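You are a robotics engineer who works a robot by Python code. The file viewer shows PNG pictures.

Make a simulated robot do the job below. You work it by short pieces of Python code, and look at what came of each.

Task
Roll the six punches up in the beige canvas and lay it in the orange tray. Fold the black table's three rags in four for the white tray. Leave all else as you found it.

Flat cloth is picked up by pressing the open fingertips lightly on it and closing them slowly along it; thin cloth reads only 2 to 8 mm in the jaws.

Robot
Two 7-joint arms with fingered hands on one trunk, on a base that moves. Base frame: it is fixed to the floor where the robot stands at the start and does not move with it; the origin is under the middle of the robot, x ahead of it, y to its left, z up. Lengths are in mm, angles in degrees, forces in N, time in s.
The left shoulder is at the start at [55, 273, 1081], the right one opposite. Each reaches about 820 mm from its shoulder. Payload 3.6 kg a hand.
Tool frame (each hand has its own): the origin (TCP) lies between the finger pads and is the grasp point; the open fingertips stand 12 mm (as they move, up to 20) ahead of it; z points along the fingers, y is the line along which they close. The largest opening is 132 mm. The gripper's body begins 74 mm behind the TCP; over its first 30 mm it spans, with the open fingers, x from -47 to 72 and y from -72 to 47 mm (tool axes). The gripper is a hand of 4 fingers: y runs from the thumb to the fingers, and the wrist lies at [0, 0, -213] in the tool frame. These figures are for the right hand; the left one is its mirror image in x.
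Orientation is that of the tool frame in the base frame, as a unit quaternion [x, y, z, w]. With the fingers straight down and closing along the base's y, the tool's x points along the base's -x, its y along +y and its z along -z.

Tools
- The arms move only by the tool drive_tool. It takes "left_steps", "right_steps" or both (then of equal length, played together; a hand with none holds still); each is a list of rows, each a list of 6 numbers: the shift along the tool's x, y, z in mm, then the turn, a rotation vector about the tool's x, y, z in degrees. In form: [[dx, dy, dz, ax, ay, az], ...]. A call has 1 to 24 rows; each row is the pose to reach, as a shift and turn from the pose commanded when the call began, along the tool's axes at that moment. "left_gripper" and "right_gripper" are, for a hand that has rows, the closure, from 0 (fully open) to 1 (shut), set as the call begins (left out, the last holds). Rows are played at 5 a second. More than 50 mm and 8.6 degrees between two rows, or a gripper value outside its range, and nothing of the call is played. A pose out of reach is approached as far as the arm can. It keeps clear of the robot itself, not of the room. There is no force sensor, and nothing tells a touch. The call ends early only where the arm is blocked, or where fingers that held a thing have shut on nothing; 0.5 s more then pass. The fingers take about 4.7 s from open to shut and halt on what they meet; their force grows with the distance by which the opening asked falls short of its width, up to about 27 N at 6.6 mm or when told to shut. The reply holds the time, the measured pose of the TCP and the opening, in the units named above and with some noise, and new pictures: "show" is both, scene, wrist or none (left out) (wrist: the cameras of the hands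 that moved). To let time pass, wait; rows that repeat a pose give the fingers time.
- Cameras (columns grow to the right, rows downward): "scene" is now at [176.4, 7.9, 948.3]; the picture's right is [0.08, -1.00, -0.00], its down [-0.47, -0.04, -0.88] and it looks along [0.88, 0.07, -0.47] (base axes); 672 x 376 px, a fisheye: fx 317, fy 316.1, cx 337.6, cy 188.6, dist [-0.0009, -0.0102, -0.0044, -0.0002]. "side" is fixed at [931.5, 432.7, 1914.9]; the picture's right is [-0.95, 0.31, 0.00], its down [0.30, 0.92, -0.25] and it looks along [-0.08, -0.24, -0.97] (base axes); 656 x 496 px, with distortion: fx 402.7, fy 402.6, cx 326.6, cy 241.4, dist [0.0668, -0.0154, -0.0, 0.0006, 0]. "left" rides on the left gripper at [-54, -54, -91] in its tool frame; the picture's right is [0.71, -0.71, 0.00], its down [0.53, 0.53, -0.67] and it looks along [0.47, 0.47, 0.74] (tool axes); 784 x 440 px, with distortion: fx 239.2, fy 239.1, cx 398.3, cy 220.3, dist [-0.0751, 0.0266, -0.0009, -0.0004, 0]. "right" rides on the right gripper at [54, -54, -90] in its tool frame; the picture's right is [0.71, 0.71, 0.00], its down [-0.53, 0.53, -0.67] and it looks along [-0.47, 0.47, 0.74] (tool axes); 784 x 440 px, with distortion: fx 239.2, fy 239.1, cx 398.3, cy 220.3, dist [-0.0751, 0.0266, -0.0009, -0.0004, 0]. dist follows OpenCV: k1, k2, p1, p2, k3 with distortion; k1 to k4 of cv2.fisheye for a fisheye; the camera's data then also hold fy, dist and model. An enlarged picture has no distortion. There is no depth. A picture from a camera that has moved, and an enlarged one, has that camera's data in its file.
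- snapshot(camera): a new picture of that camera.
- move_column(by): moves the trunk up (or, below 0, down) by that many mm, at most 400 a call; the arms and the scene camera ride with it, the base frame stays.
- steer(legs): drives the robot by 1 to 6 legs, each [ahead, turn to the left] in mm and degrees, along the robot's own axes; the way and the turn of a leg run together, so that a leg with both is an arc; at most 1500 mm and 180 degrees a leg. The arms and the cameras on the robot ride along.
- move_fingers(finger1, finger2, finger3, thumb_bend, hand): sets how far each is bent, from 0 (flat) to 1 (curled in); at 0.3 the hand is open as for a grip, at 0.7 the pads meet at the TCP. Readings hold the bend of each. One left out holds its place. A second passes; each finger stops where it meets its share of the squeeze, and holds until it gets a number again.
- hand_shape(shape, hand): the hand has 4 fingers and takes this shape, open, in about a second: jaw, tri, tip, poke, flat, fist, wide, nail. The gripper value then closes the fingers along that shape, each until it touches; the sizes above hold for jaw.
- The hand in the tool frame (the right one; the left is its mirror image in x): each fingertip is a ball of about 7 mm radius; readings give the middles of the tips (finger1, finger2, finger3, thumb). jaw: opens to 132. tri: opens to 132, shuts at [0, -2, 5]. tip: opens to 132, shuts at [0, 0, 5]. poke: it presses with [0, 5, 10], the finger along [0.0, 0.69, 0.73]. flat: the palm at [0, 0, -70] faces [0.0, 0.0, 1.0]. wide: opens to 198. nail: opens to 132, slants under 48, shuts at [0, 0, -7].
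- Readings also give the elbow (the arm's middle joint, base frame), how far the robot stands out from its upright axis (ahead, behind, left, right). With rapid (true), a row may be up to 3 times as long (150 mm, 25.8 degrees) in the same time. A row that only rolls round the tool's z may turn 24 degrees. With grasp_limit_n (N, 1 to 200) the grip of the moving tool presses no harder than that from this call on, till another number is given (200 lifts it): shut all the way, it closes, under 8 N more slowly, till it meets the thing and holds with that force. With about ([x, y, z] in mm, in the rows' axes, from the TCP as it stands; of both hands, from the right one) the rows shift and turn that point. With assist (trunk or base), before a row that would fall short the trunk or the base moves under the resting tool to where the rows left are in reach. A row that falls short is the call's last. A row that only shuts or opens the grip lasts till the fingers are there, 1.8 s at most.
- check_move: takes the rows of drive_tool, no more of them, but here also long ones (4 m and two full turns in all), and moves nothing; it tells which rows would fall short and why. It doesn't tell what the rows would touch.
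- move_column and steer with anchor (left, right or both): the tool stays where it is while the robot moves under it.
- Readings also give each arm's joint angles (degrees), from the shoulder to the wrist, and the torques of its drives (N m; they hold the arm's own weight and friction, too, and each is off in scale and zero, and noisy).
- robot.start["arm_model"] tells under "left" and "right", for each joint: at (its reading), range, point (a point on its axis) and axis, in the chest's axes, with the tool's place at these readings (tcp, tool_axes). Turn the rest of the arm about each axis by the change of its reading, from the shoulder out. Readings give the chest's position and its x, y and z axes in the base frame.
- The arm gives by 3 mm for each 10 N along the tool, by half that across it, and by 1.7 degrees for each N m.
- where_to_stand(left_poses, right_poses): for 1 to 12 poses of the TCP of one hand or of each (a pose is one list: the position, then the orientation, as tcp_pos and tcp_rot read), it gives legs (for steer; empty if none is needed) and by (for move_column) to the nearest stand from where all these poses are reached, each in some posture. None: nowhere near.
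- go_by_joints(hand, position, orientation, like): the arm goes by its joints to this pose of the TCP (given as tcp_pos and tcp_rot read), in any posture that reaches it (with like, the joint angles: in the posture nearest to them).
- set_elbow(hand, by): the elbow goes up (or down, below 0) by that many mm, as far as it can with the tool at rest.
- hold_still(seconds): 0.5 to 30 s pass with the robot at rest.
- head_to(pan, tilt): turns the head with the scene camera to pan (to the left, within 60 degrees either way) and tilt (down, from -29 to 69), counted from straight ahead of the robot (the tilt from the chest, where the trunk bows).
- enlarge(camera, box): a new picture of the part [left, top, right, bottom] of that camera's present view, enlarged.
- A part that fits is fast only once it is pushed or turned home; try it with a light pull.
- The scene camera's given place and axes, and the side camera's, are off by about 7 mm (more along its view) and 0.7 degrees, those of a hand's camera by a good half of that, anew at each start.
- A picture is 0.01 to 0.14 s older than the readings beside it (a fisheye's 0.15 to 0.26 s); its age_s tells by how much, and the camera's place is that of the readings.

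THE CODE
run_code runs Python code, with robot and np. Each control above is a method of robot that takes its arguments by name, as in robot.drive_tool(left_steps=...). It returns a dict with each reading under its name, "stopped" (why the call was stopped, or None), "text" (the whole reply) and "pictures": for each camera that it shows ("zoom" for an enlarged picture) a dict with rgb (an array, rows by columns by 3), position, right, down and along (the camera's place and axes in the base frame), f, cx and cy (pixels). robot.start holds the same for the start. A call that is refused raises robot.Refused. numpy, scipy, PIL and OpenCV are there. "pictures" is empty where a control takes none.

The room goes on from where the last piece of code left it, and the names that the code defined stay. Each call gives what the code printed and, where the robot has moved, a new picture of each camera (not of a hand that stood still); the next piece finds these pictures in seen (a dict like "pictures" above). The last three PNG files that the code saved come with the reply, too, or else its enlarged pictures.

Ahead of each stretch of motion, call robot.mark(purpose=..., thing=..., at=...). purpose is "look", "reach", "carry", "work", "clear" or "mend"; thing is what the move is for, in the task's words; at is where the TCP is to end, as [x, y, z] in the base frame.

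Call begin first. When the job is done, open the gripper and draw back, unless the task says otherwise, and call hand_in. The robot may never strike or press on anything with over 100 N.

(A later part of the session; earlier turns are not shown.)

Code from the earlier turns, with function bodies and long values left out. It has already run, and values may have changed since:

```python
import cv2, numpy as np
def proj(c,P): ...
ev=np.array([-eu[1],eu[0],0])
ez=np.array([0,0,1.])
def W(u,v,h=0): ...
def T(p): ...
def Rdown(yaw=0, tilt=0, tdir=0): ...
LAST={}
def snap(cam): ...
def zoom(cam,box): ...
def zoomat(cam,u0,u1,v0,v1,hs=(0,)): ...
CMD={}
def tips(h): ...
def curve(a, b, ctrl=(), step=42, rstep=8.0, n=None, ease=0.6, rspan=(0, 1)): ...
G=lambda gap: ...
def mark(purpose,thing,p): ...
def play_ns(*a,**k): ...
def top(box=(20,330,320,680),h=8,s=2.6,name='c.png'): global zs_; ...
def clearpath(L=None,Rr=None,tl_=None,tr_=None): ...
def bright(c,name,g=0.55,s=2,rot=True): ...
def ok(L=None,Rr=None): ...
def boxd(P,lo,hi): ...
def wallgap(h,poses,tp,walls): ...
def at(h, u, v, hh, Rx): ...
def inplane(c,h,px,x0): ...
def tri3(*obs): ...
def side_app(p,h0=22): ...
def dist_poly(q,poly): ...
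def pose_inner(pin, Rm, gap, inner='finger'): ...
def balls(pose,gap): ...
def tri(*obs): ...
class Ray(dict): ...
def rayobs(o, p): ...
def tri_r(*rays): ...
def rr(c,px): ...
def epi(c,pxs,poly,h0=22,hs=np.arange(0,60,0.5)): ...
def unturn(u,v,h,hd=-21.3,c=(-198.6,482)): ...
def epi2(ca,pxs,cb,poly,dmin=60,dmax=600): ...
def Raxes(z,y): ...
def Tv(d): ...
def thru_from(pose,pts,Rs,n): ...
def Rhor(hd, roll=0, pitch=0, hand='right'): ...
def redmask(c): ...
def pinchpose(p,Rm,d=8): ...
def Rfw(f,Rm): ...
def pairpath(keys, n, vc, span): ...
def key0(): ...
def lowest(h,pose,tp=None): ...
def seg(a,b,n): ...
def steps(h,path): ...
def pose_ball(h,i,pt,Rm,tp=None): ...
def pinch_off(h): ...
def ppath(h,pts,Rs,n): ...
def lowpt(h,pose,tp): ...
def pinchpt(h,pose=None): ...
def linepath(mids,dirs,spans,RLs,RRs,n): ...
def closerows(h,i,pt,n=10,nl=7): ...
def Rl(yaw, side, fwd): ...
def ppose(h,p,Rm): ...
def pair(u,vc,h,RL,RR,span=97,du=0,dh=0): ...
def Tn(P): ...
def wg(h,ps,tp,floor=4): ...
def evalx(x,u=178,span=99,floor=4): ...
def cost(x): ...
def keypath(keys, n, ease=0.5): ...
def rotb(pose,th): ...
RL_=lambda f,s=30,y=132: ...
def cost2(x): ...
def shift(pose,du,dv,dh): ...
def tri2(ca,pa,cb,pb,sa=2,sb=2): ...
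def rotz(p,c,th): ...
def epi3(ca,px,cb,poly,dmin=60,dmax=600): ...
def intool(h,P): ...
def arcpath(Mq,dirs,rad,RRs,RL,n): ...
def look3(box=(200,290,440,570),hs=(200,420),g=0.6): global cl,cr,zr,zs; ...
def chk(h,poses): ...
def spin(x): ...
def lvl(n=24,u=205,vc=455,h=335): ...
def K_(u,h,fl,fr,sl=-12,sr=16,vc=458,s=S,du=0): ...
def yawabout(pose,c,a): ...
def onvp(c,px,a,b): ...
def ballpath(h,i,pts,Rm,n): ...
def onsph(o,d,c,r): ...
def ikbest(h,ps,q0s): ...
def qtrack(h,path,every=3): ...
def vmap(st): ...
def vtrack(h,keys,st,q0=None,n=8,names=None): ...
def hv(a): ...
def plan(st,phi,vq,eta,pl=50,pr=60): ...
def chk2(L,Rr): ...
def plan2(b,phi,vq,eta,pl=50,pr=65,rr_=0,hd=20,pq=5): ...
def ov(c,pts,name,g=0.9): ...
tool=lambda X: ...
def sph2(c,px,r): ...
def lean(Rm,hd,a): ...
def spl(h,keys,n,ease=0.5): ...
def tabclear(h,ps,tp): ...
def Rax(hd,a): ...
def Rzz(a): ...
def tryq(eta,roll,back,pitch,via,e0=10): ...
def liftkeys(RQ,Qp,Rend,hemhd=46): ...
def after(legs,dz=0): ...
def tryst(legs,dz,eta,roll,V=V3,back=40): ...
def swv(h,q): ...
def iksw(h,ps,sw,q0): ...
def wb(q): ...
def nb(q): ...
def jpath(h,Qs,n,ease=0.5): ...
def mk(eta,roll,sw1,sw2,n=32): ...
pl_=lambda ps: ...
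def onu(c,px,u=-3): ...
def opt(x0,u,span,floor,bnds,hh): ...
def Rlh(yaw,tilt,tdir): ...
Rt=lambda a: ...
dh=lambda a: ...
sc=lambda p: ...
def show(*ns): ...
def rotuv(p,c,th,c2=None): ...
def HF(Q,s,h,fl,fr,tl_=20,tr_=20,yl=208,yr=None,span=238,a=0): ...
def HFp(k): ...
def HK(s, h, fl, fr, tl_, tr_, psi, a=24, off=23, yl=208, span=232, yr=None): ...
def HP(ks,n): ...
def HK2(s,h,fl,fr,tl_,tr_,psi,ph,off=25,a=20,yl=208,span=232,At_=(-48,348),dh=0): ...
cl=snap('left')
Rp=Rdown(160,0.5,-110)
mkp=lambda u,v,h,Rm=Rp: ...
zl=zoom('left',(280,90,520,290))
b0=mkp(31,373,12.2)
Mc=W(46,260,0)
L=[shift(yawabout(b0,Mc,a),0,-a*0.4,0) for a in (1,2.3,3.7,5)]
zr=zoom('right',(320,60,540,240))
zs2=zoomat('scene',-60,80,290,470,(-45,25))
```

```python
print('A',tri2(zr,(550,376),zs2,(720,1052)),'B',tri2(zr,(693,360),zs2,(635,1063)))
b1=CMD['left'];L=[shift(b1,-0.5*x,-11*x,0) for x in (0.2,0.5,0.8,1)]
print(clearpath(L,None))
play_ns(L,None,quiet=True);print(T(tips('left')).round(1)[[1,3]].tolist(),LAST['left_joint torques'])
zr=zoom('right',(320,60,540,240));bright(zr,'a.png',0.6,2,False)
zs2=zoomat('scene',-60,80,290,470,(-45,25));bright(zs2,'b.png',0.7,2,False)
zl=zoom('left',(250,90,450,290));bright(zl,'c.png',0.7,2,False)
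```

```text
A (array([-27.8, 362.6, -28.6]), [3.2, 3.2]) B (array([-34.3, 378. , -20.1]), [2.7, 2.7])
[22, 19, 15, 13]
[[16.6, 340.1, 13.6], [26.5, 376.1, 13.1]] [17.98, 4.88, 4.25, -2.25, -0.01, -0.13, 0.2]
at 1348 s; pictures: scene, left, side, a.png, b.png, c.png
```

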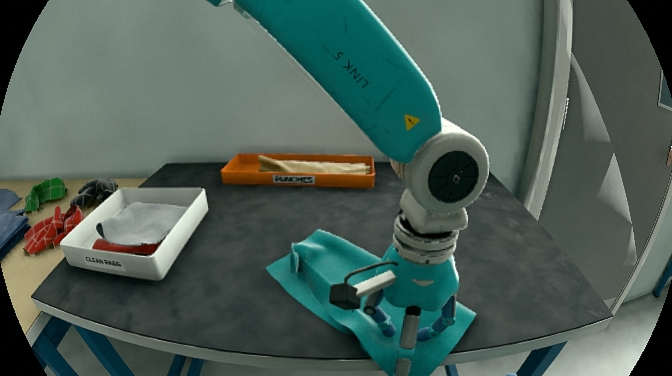

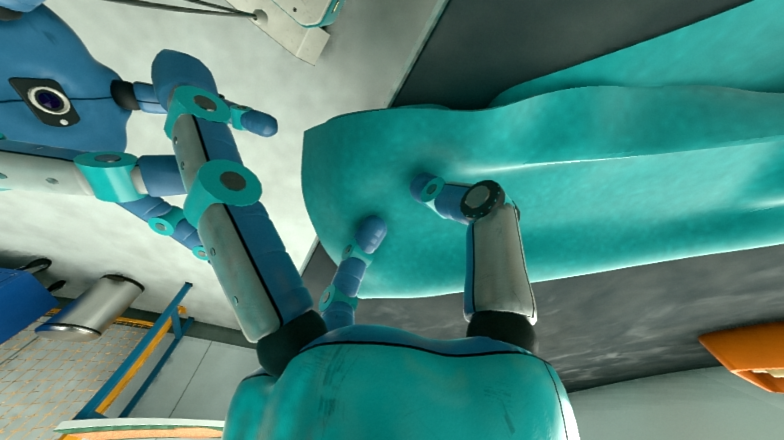

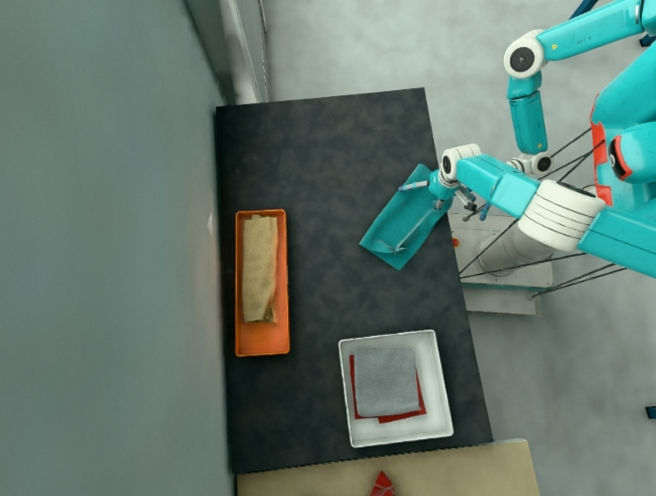

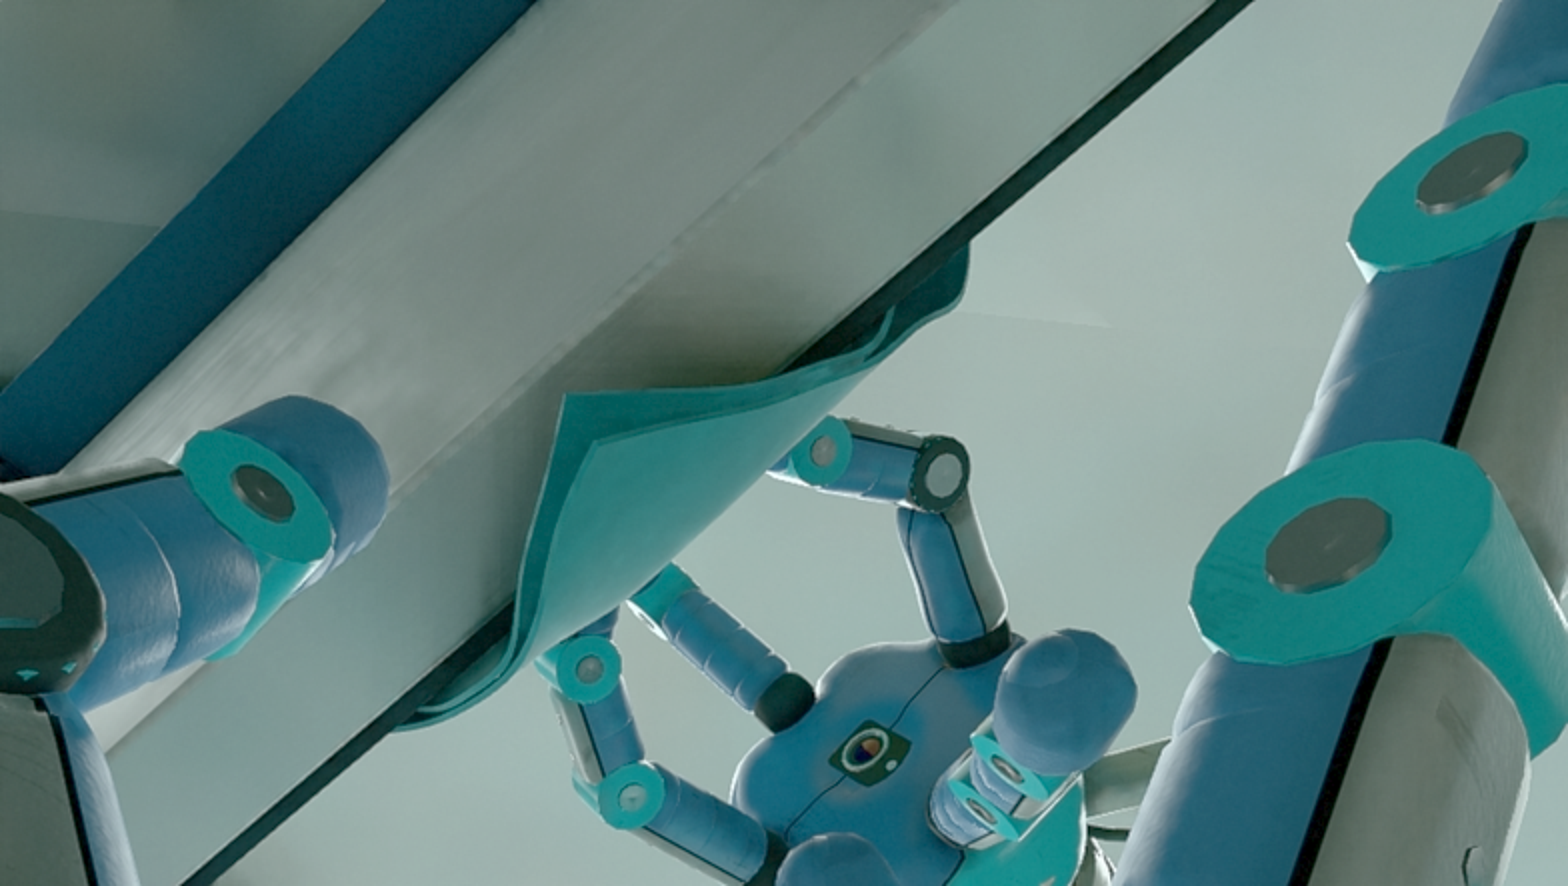

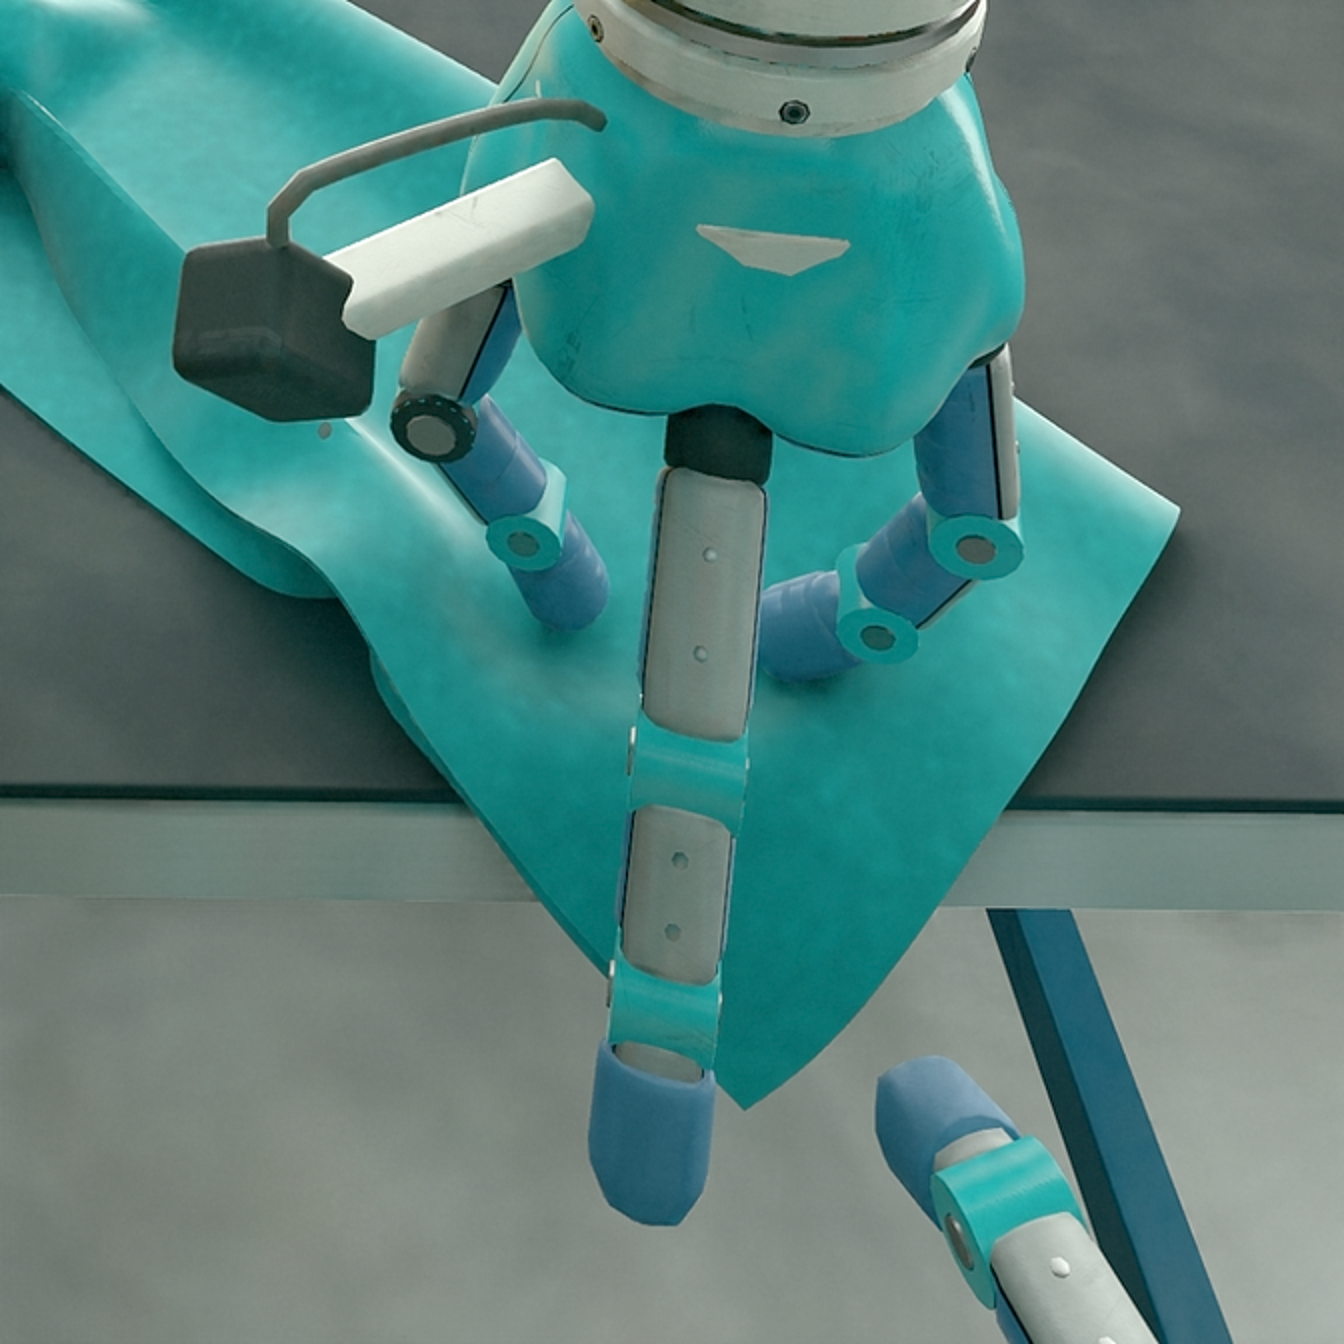

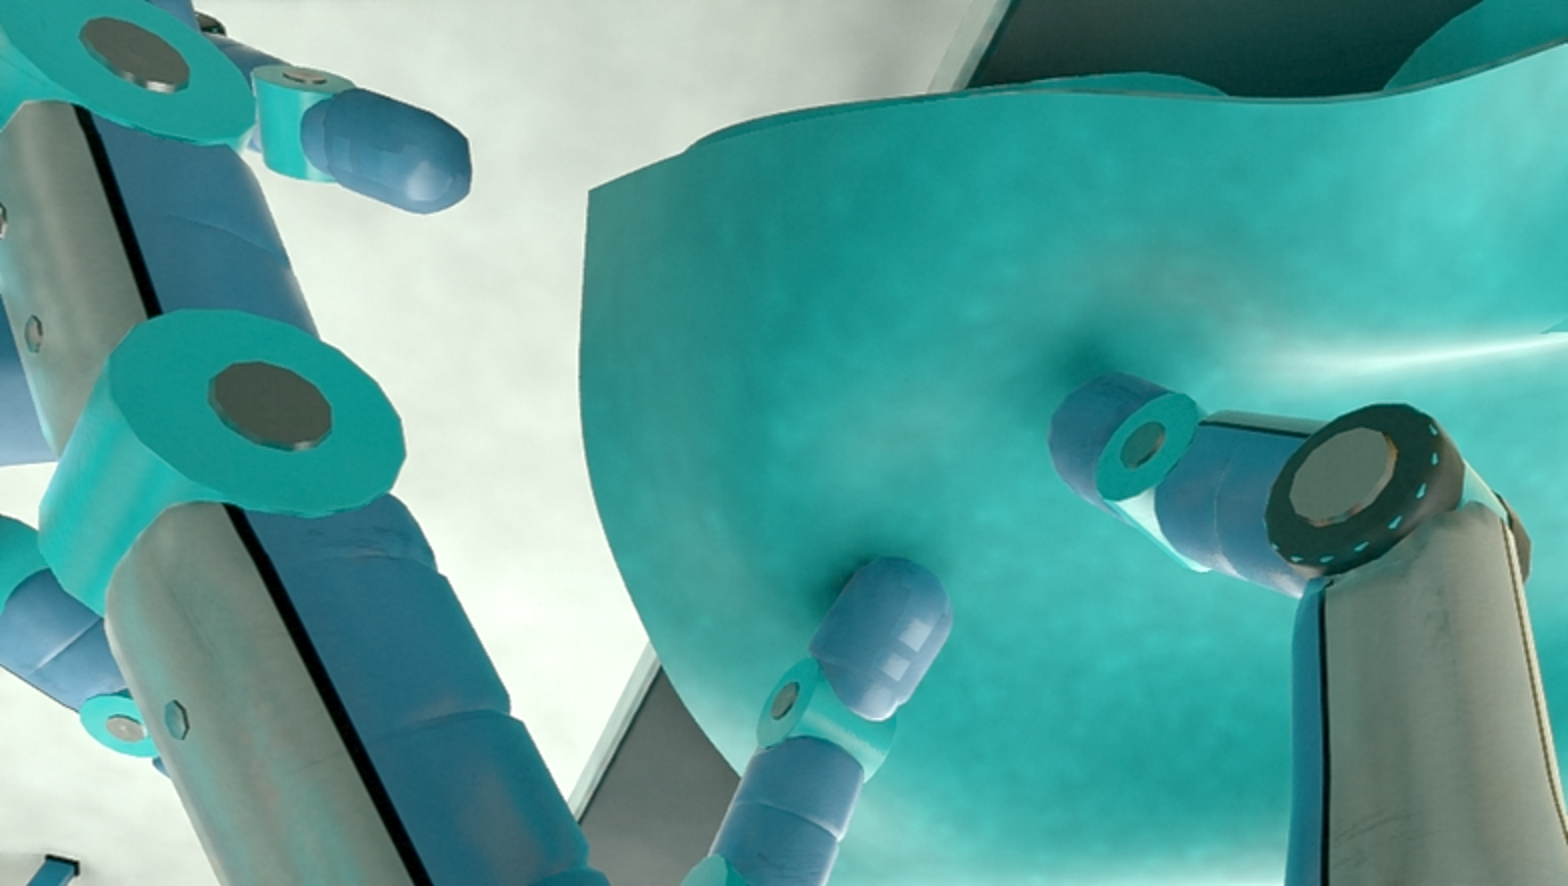

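```python
a0=CMD['left'];tl=(W(10,560,200),Rhor(-65,0,35,'left'))
L=[shift(a0,0,0,3),shift(a0,0,1,12)]+curve(shift(a0,0,1,12),tl,ctrl=[a0[0]+ez*90+ev*20],n=16,rspan=(0.15,1),ease=0.3)
RQ=Rhor(10,82,0,'right');a=pinchpose((-19,362,-7),RQ)
Rr=[CMD['right']]*8+curve(CMD['right'],a,ctrl=[pinchpose((-44,358,-10),RQ)[0]],n=10)
s=chk2(L,Rr);print(s,steps('left',L),clearpath(L,Rr),[int(tabclear('right',x,LAST['right_fingertips'])) for x in Rr[-5:]])
if s.startswith('every'):
    mark('reach','teal rag: both corners at the overhang',a[0]);play_ns(L,Rr,gl=G(50));print(T(tips('right')).round())
    zr=zoom('right',(300,110,480,270));bright(zr,'a.png',0.5,2,False)
    zs2=zoomat('scene',-60,80,290,470,(-45,25));bright(zs2,'b.png',0.7,2,False)
    top((-80,290,200,640),8,2.6,'c.png')
```

```text
every row is in reach (np.float64(25.0), np.float64(5.3)) [14, 16, 34, 54, 70, 86, 98, 108, 118, 129, 140, 151, 161, 171, 181, 190, 200, 210] [23, 19, 15, 12, 8]
left tcp [ 10.5 560.5 200.1] err [0.5 0.5 0.1] rot err 0.4 gap 51.2 tip h [129.  197.5 284.4 197.3] q [  20.   72.  -34.  139. -121.   39.  102.]
right tcp [-26.1 361.9  -7.4] err [ 0.8  1.3 -0.4] rot err 0.3 gap 66.4 tip h [-19.7  32.7   6.2 -46.4] q [  44.   13. -117.   85.  -53.  -92.  118.]
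[[-49. 452. -20.]
 [-22. 368.  33.]
 [-18. 267.   6.]
 [-20. 357. -46.]]
at 1353 s; pictures: scene, right, left, side, a.png, b.png, c.png
```

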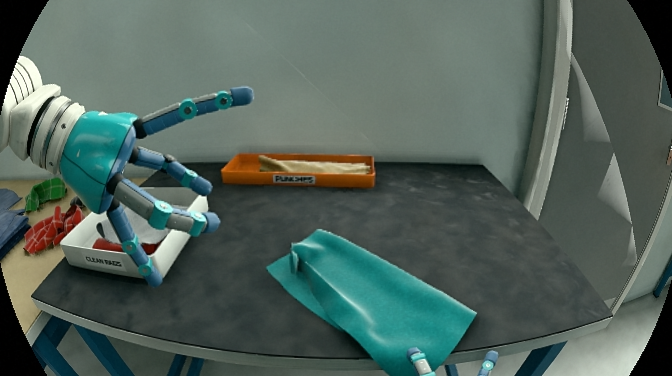

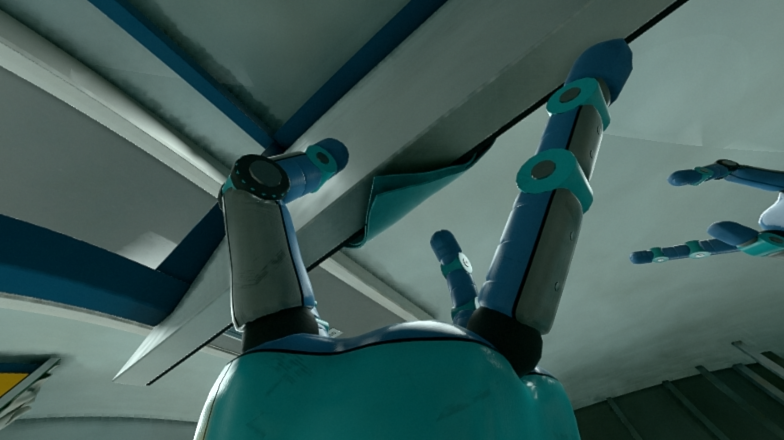

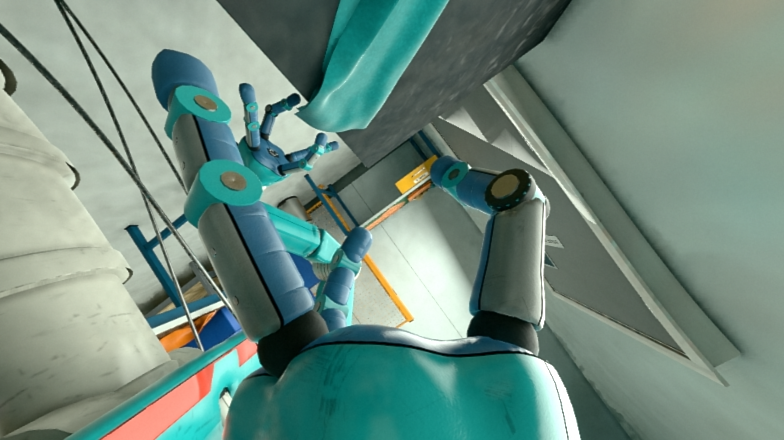

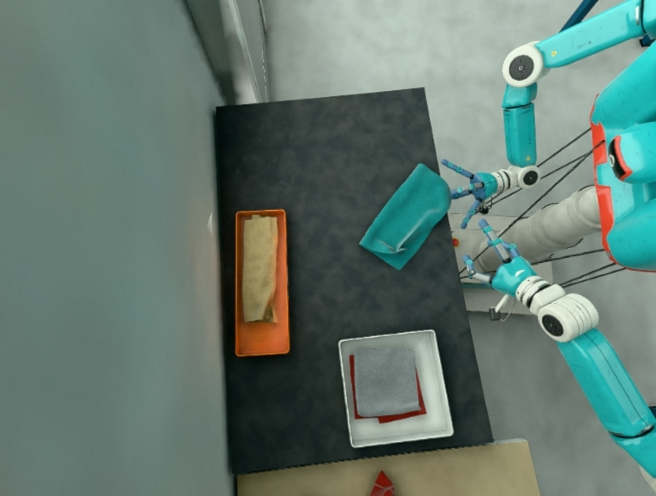

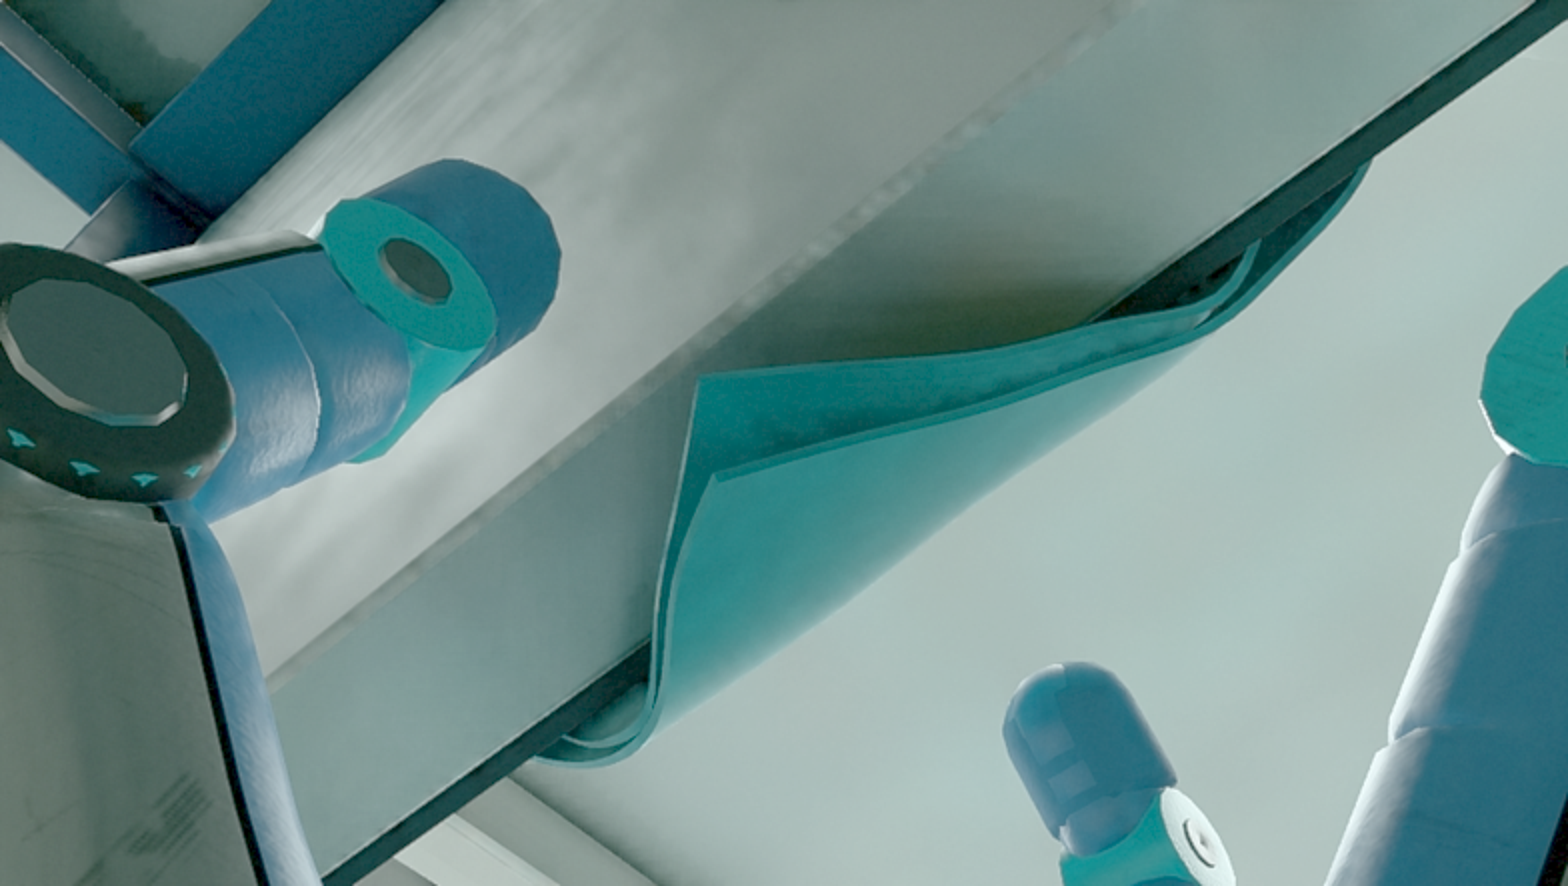

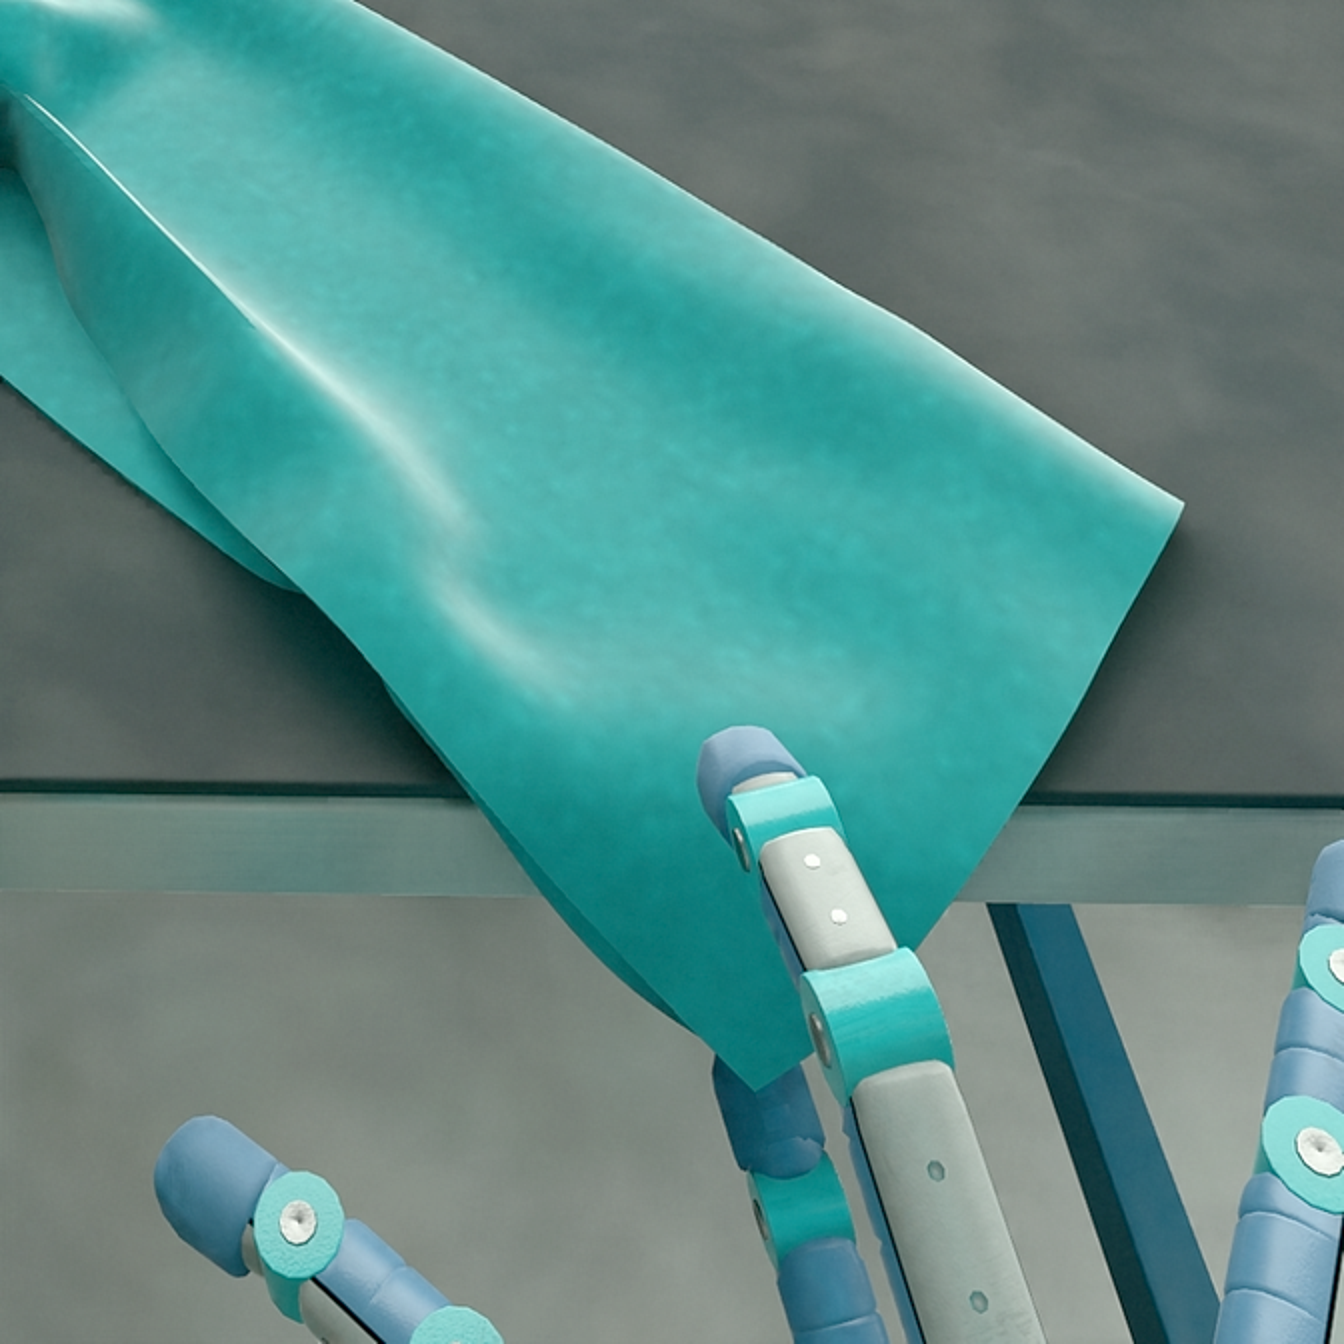

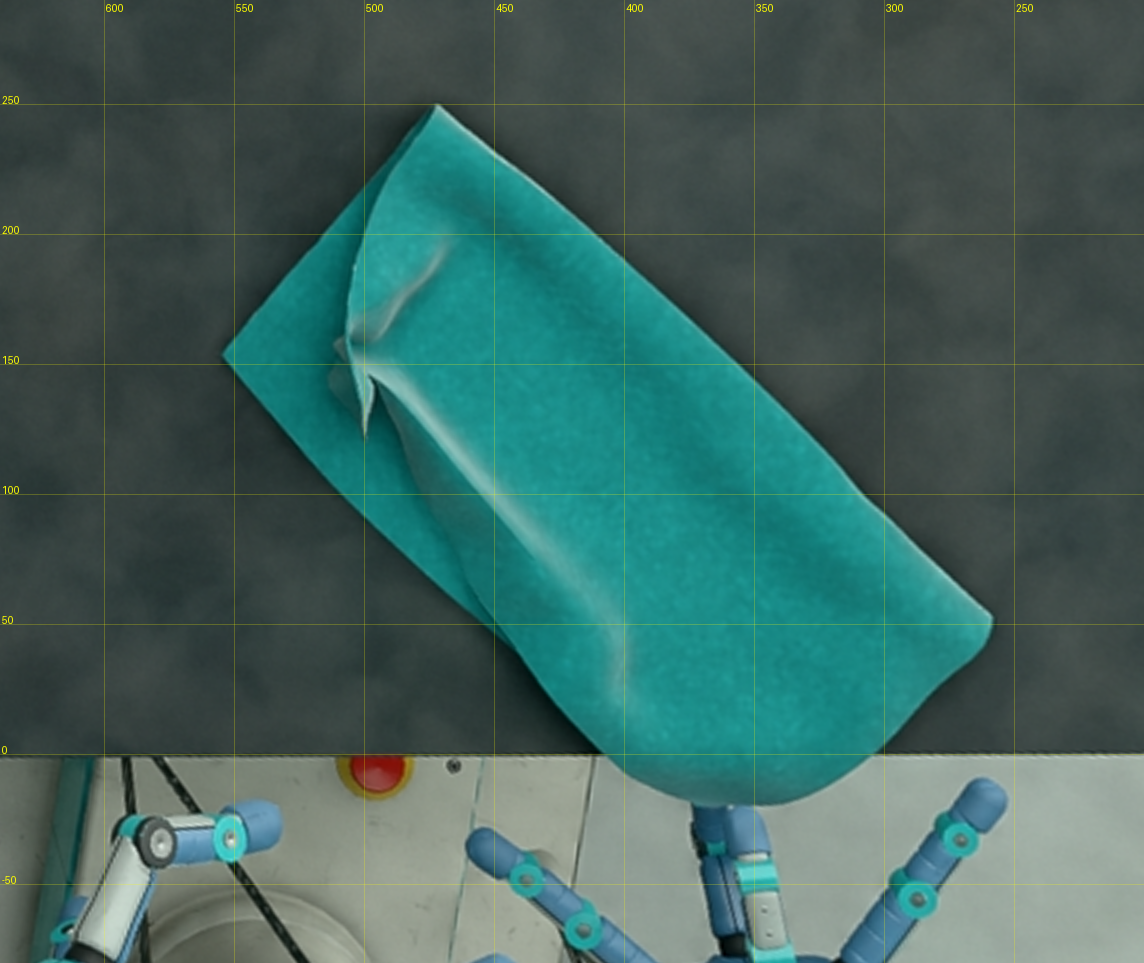

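```python
b=pinchpose((-23,361,4),RQ);a=CMD['right']
xs=[0,0.03,0.1,0.22,0.38,0.55,0.72,0.87,1,1,1,1,1]
Rc=[(a[0]+(b[0]-a[0])*np.array([x**2,x**2,x]),RQ) for x in xs]
play_ns(None,Rc,gr=1);print(pinchpt('right'),LAST['right_fingertips'])
zr=zoom('right',(300,110,480,270));bright(zr,'a.png',0.5,2,False)
zs=zoomat('scene',100,200,460,560,(0,55));bright(zs,'b.png',0.7,2,False)
zd=zoomat('side',100,200,460,560,(0,40));bright(zd,'c.png',0.7,2,False)
```

```text
right tcp [-30.7 361.4   4. ] err [0.2 1.8 0. ] rot err 0.2 gap 0.0 tip h [-6.2  9.1 14.5 -4.1] q [  44.   14. -116.   88.  -53.  -93.  116.]
[-22.6 360.9   2.5] [[74.6, -0.1, 4.4], [-0.2, 5.1, 8.5], [-76.1, 0.2, 3.9], [0.2, -8.1, 8.3]]
at 1359 s; pictures: scene, right, side, a.png, b.png, c.png
```

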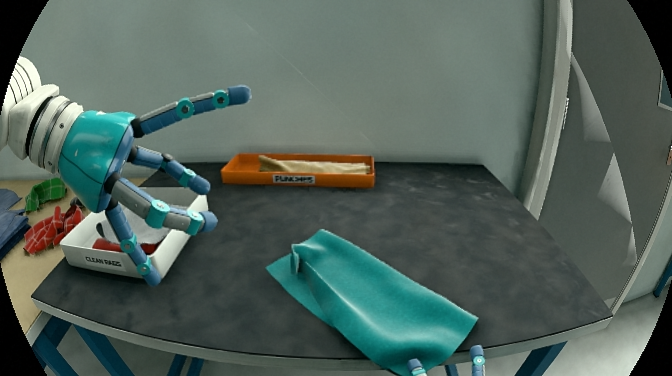

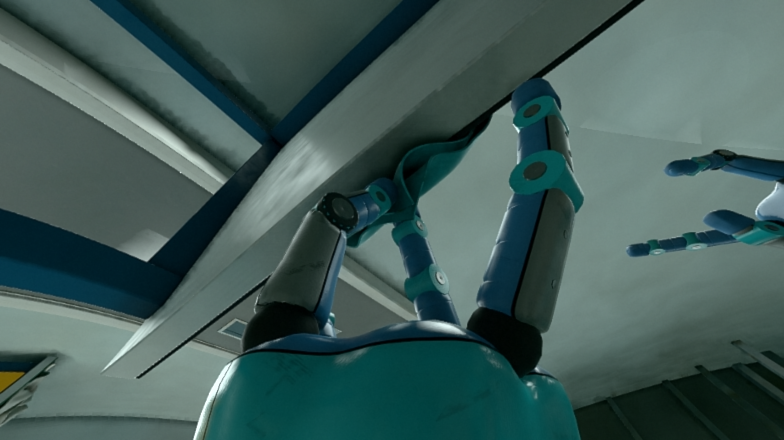

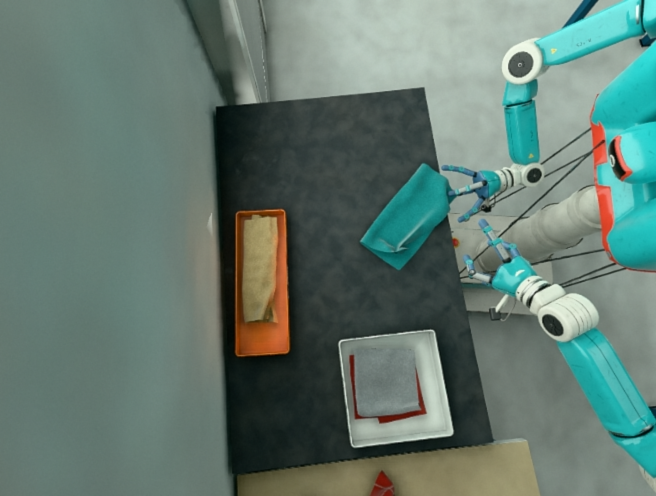

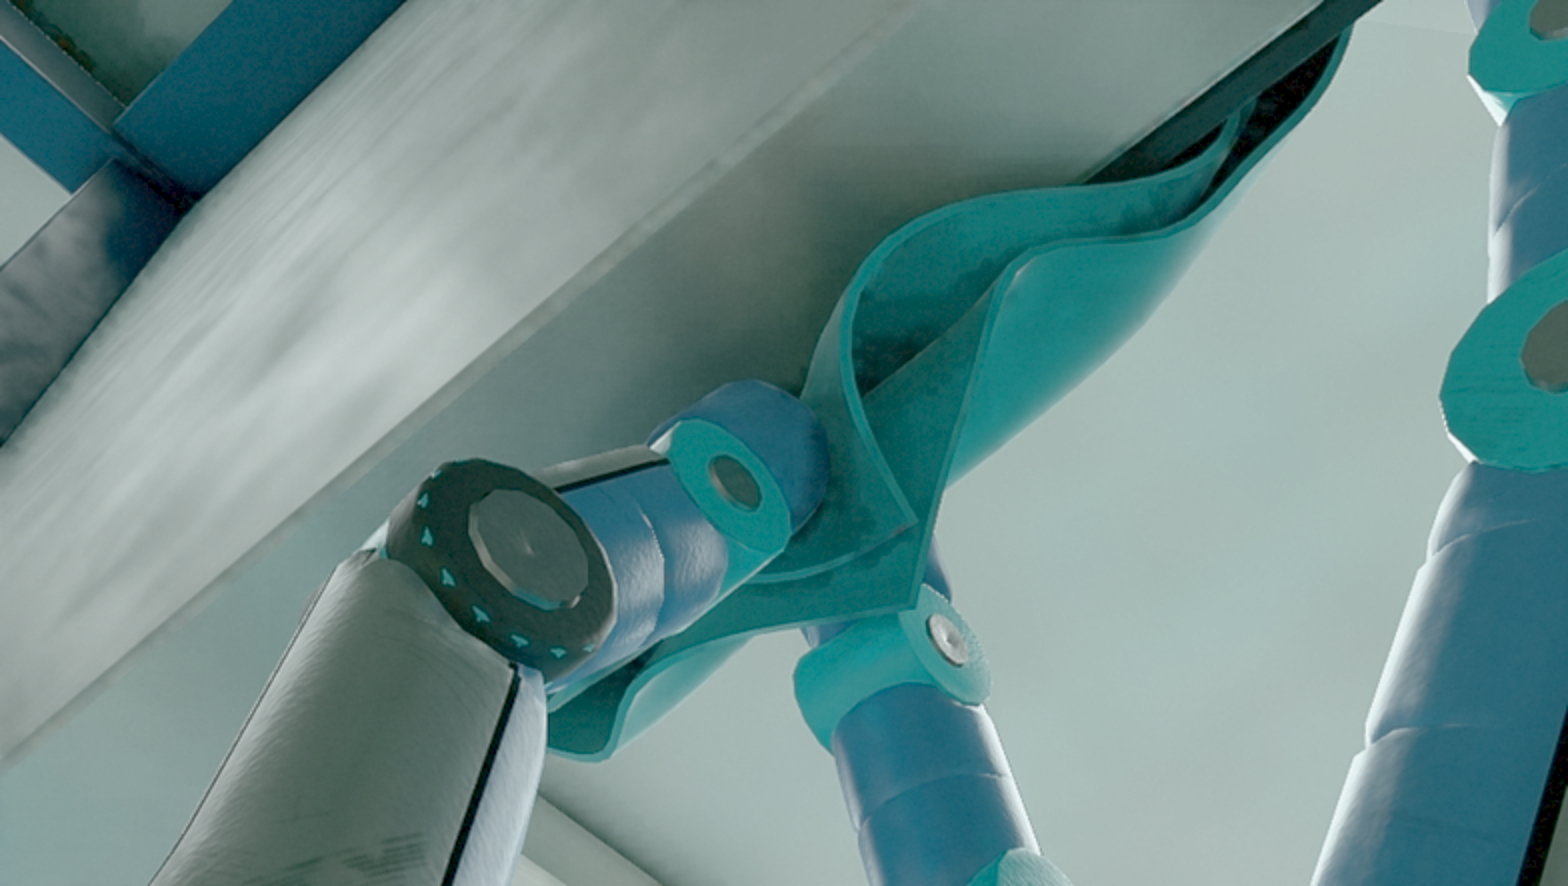

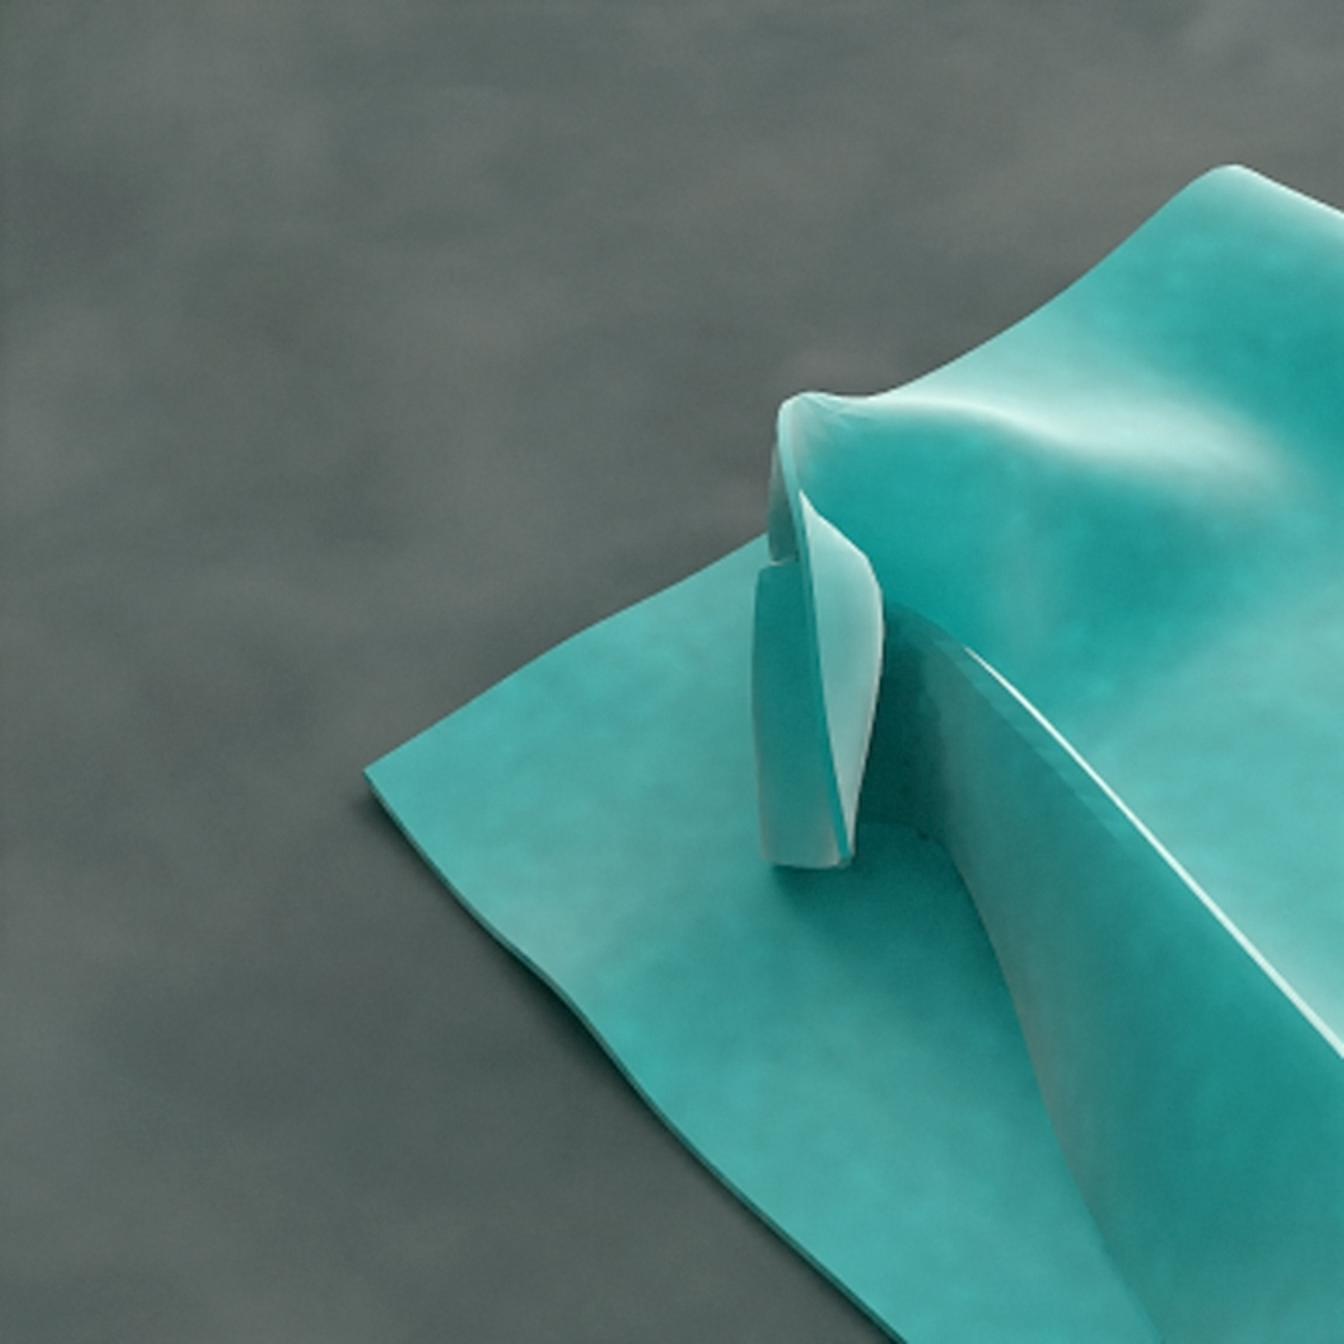

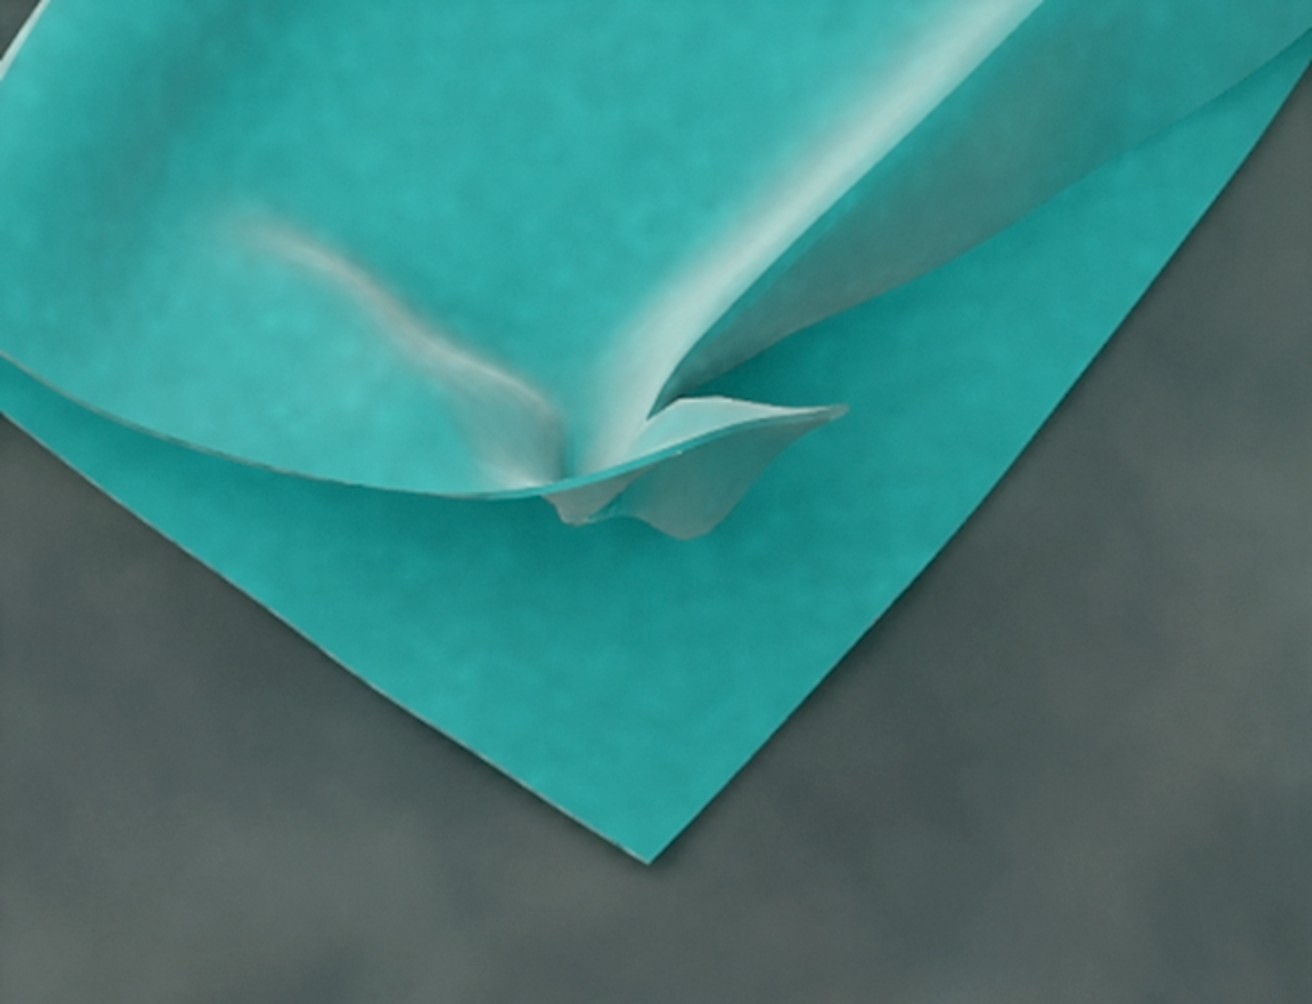

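```python
for n,a,b in [('tip',(850,860),(848,408)),('top',(800,395),(530,495)),('botleft',(765,862),(690,540)),('D',(365,770),(648,863)),('bulge',(880,590),(690,398)),('notch',(765,568),(600,517))]: print(n,tri2(zs,a,zd,b))
print('wall foot');epi2(zd,sc([(700,385),(800,335),(950,255),(1100,165)]),zs,sc([(880,822),(940,845),(985,920),(1050,1120),(1150,1330)]),900,1300)
print('ridge');epi2(zd,sc([(660,400),(720,320),(800,235),(950,95)]),zs,sc([(885,600),(965,650),(1100,780),(1340,1055)]),900,1300)
print('side edge');epi2(zd,sc([(780,420),(700,447),(620,472),(530,495),(400,490),(250,455),(100,400)]),zs,sc([(850,860),(820,680),(800,540),(783,430),(810,393),(870,397),(950,365),(1070,285),(1200,175)]),900,1300)
print(T(tips('left')).round())
```

```text
tip (array([121.7, 499.4,  19.9]), [0.9, 0.9])
top (array([168.2, 509.8,  38.3]), [1.4, 1.4])
botleft (array([141. , 511.2,   2.5]), [0.9, 0.9])
D (array([153.1, 553.2,   3.2]), [0.9, 0.9])
bulge (array([144.8, 498.7,  32.9]), [0.9, 0.9])
notch (array([157. , 511.8,  25.8]), [0.6, 0.6])
wall foot
[350.0, 192.5] 0.0 [137.6 492.8   8.4]
[400.0, 167.5] 0.2 [125.2 489.1  15.7]
[475.0, 127.5] 0.1 [102.3 478.9   8.9]
[550.0, 82.5] 0.0 [ 79.9 468.3   6.2]
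ridge
[330.0, 200.0] 4.3 [147.7 498.8  29.5]
[360.0, 160.0] 0.5 [138.8 489.5  31.4]
[400.0, 117.5] 0.6 [126.7 479.3  30.7]
[475.0, 47.5] 0.3 [104.  462.4  28.9]
side edge
[390.0, 210.0] 0.1 [129.6 500.1  16. ]
[350.0, 223.5] 0.1 [141. 503.  18.]
[310.0, 236.0] 0.0 [152.6 506.1  22.1]
[265.0, 247.5] 0.1 [166.6 509.9  32. ]
[200.0, 245.0] 0.2 [182.4 506.8  28.6]
[125.0, 227.5] 1.0 [199.5 498.4  20.1]
[50.0, 200.0] 0.7 [217.3 488.4  16.9]
[[-17. 618. 129.]
 [-17. 542. 197.]
 [ 30. 517. 284.]
 [ 41. 571. 197.]]
at 1359 s; pictures: none, as the robot has not moved
```

```python
Rs=Rhor(-62,0,52,'left');pb=lambda u,v,h:pose_ball('left',0,(u,v,h),Rs)
t0=pb(104,488,20)
L=curve(CMD['left'],t0,ctrl=[pb(70,520,120)[0],pb(95,490,70)[0]],step=25)
sw=[pb(*p) for p in [(128,493,18),(142,503,17),(155,525,16),(168,550,16)]]
s=chk2(L+sw,None);print(s,len(L),min(clearpath(L+sw,None)),lowest('left',t0))
if s.startswith('every'):
    mark('mend','teal rag: stroke the curled corner flat',sw[-1][0]);play_ns(L,None);print(T(tips('left')).round())
    zs=zoomat('scene',80,200,450,560,(0,55));bright(zs,'a.png',0.7,2,False)
    zl=zoom('left',(100,0,380,200));bright(zl,'b.png',0.7,2,False)
    zd=zoomat('side',80,200,450,560,(0,40));bright(zd,'c.png',0.7,2,False)
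```

```text
every row is in reach 12 127 [ 20.  66. 136.  66.]
left tcp [143.5 416.8  69.1] err [ 1.1  0.7 -0.5] rot err 0.3 gap 51.2 tip h [ 19.5  65.5 136.   65.1] q [  47.   32.  -54.   90. -128.   54.   96.]
[[105. 488.  19.]
 [117. 398.  66.]
 [177. 355. 136.]
 [173. 430.  65.]]
at 1362 s; pictures: scene, left, side, a.png, b.png, c.png
```

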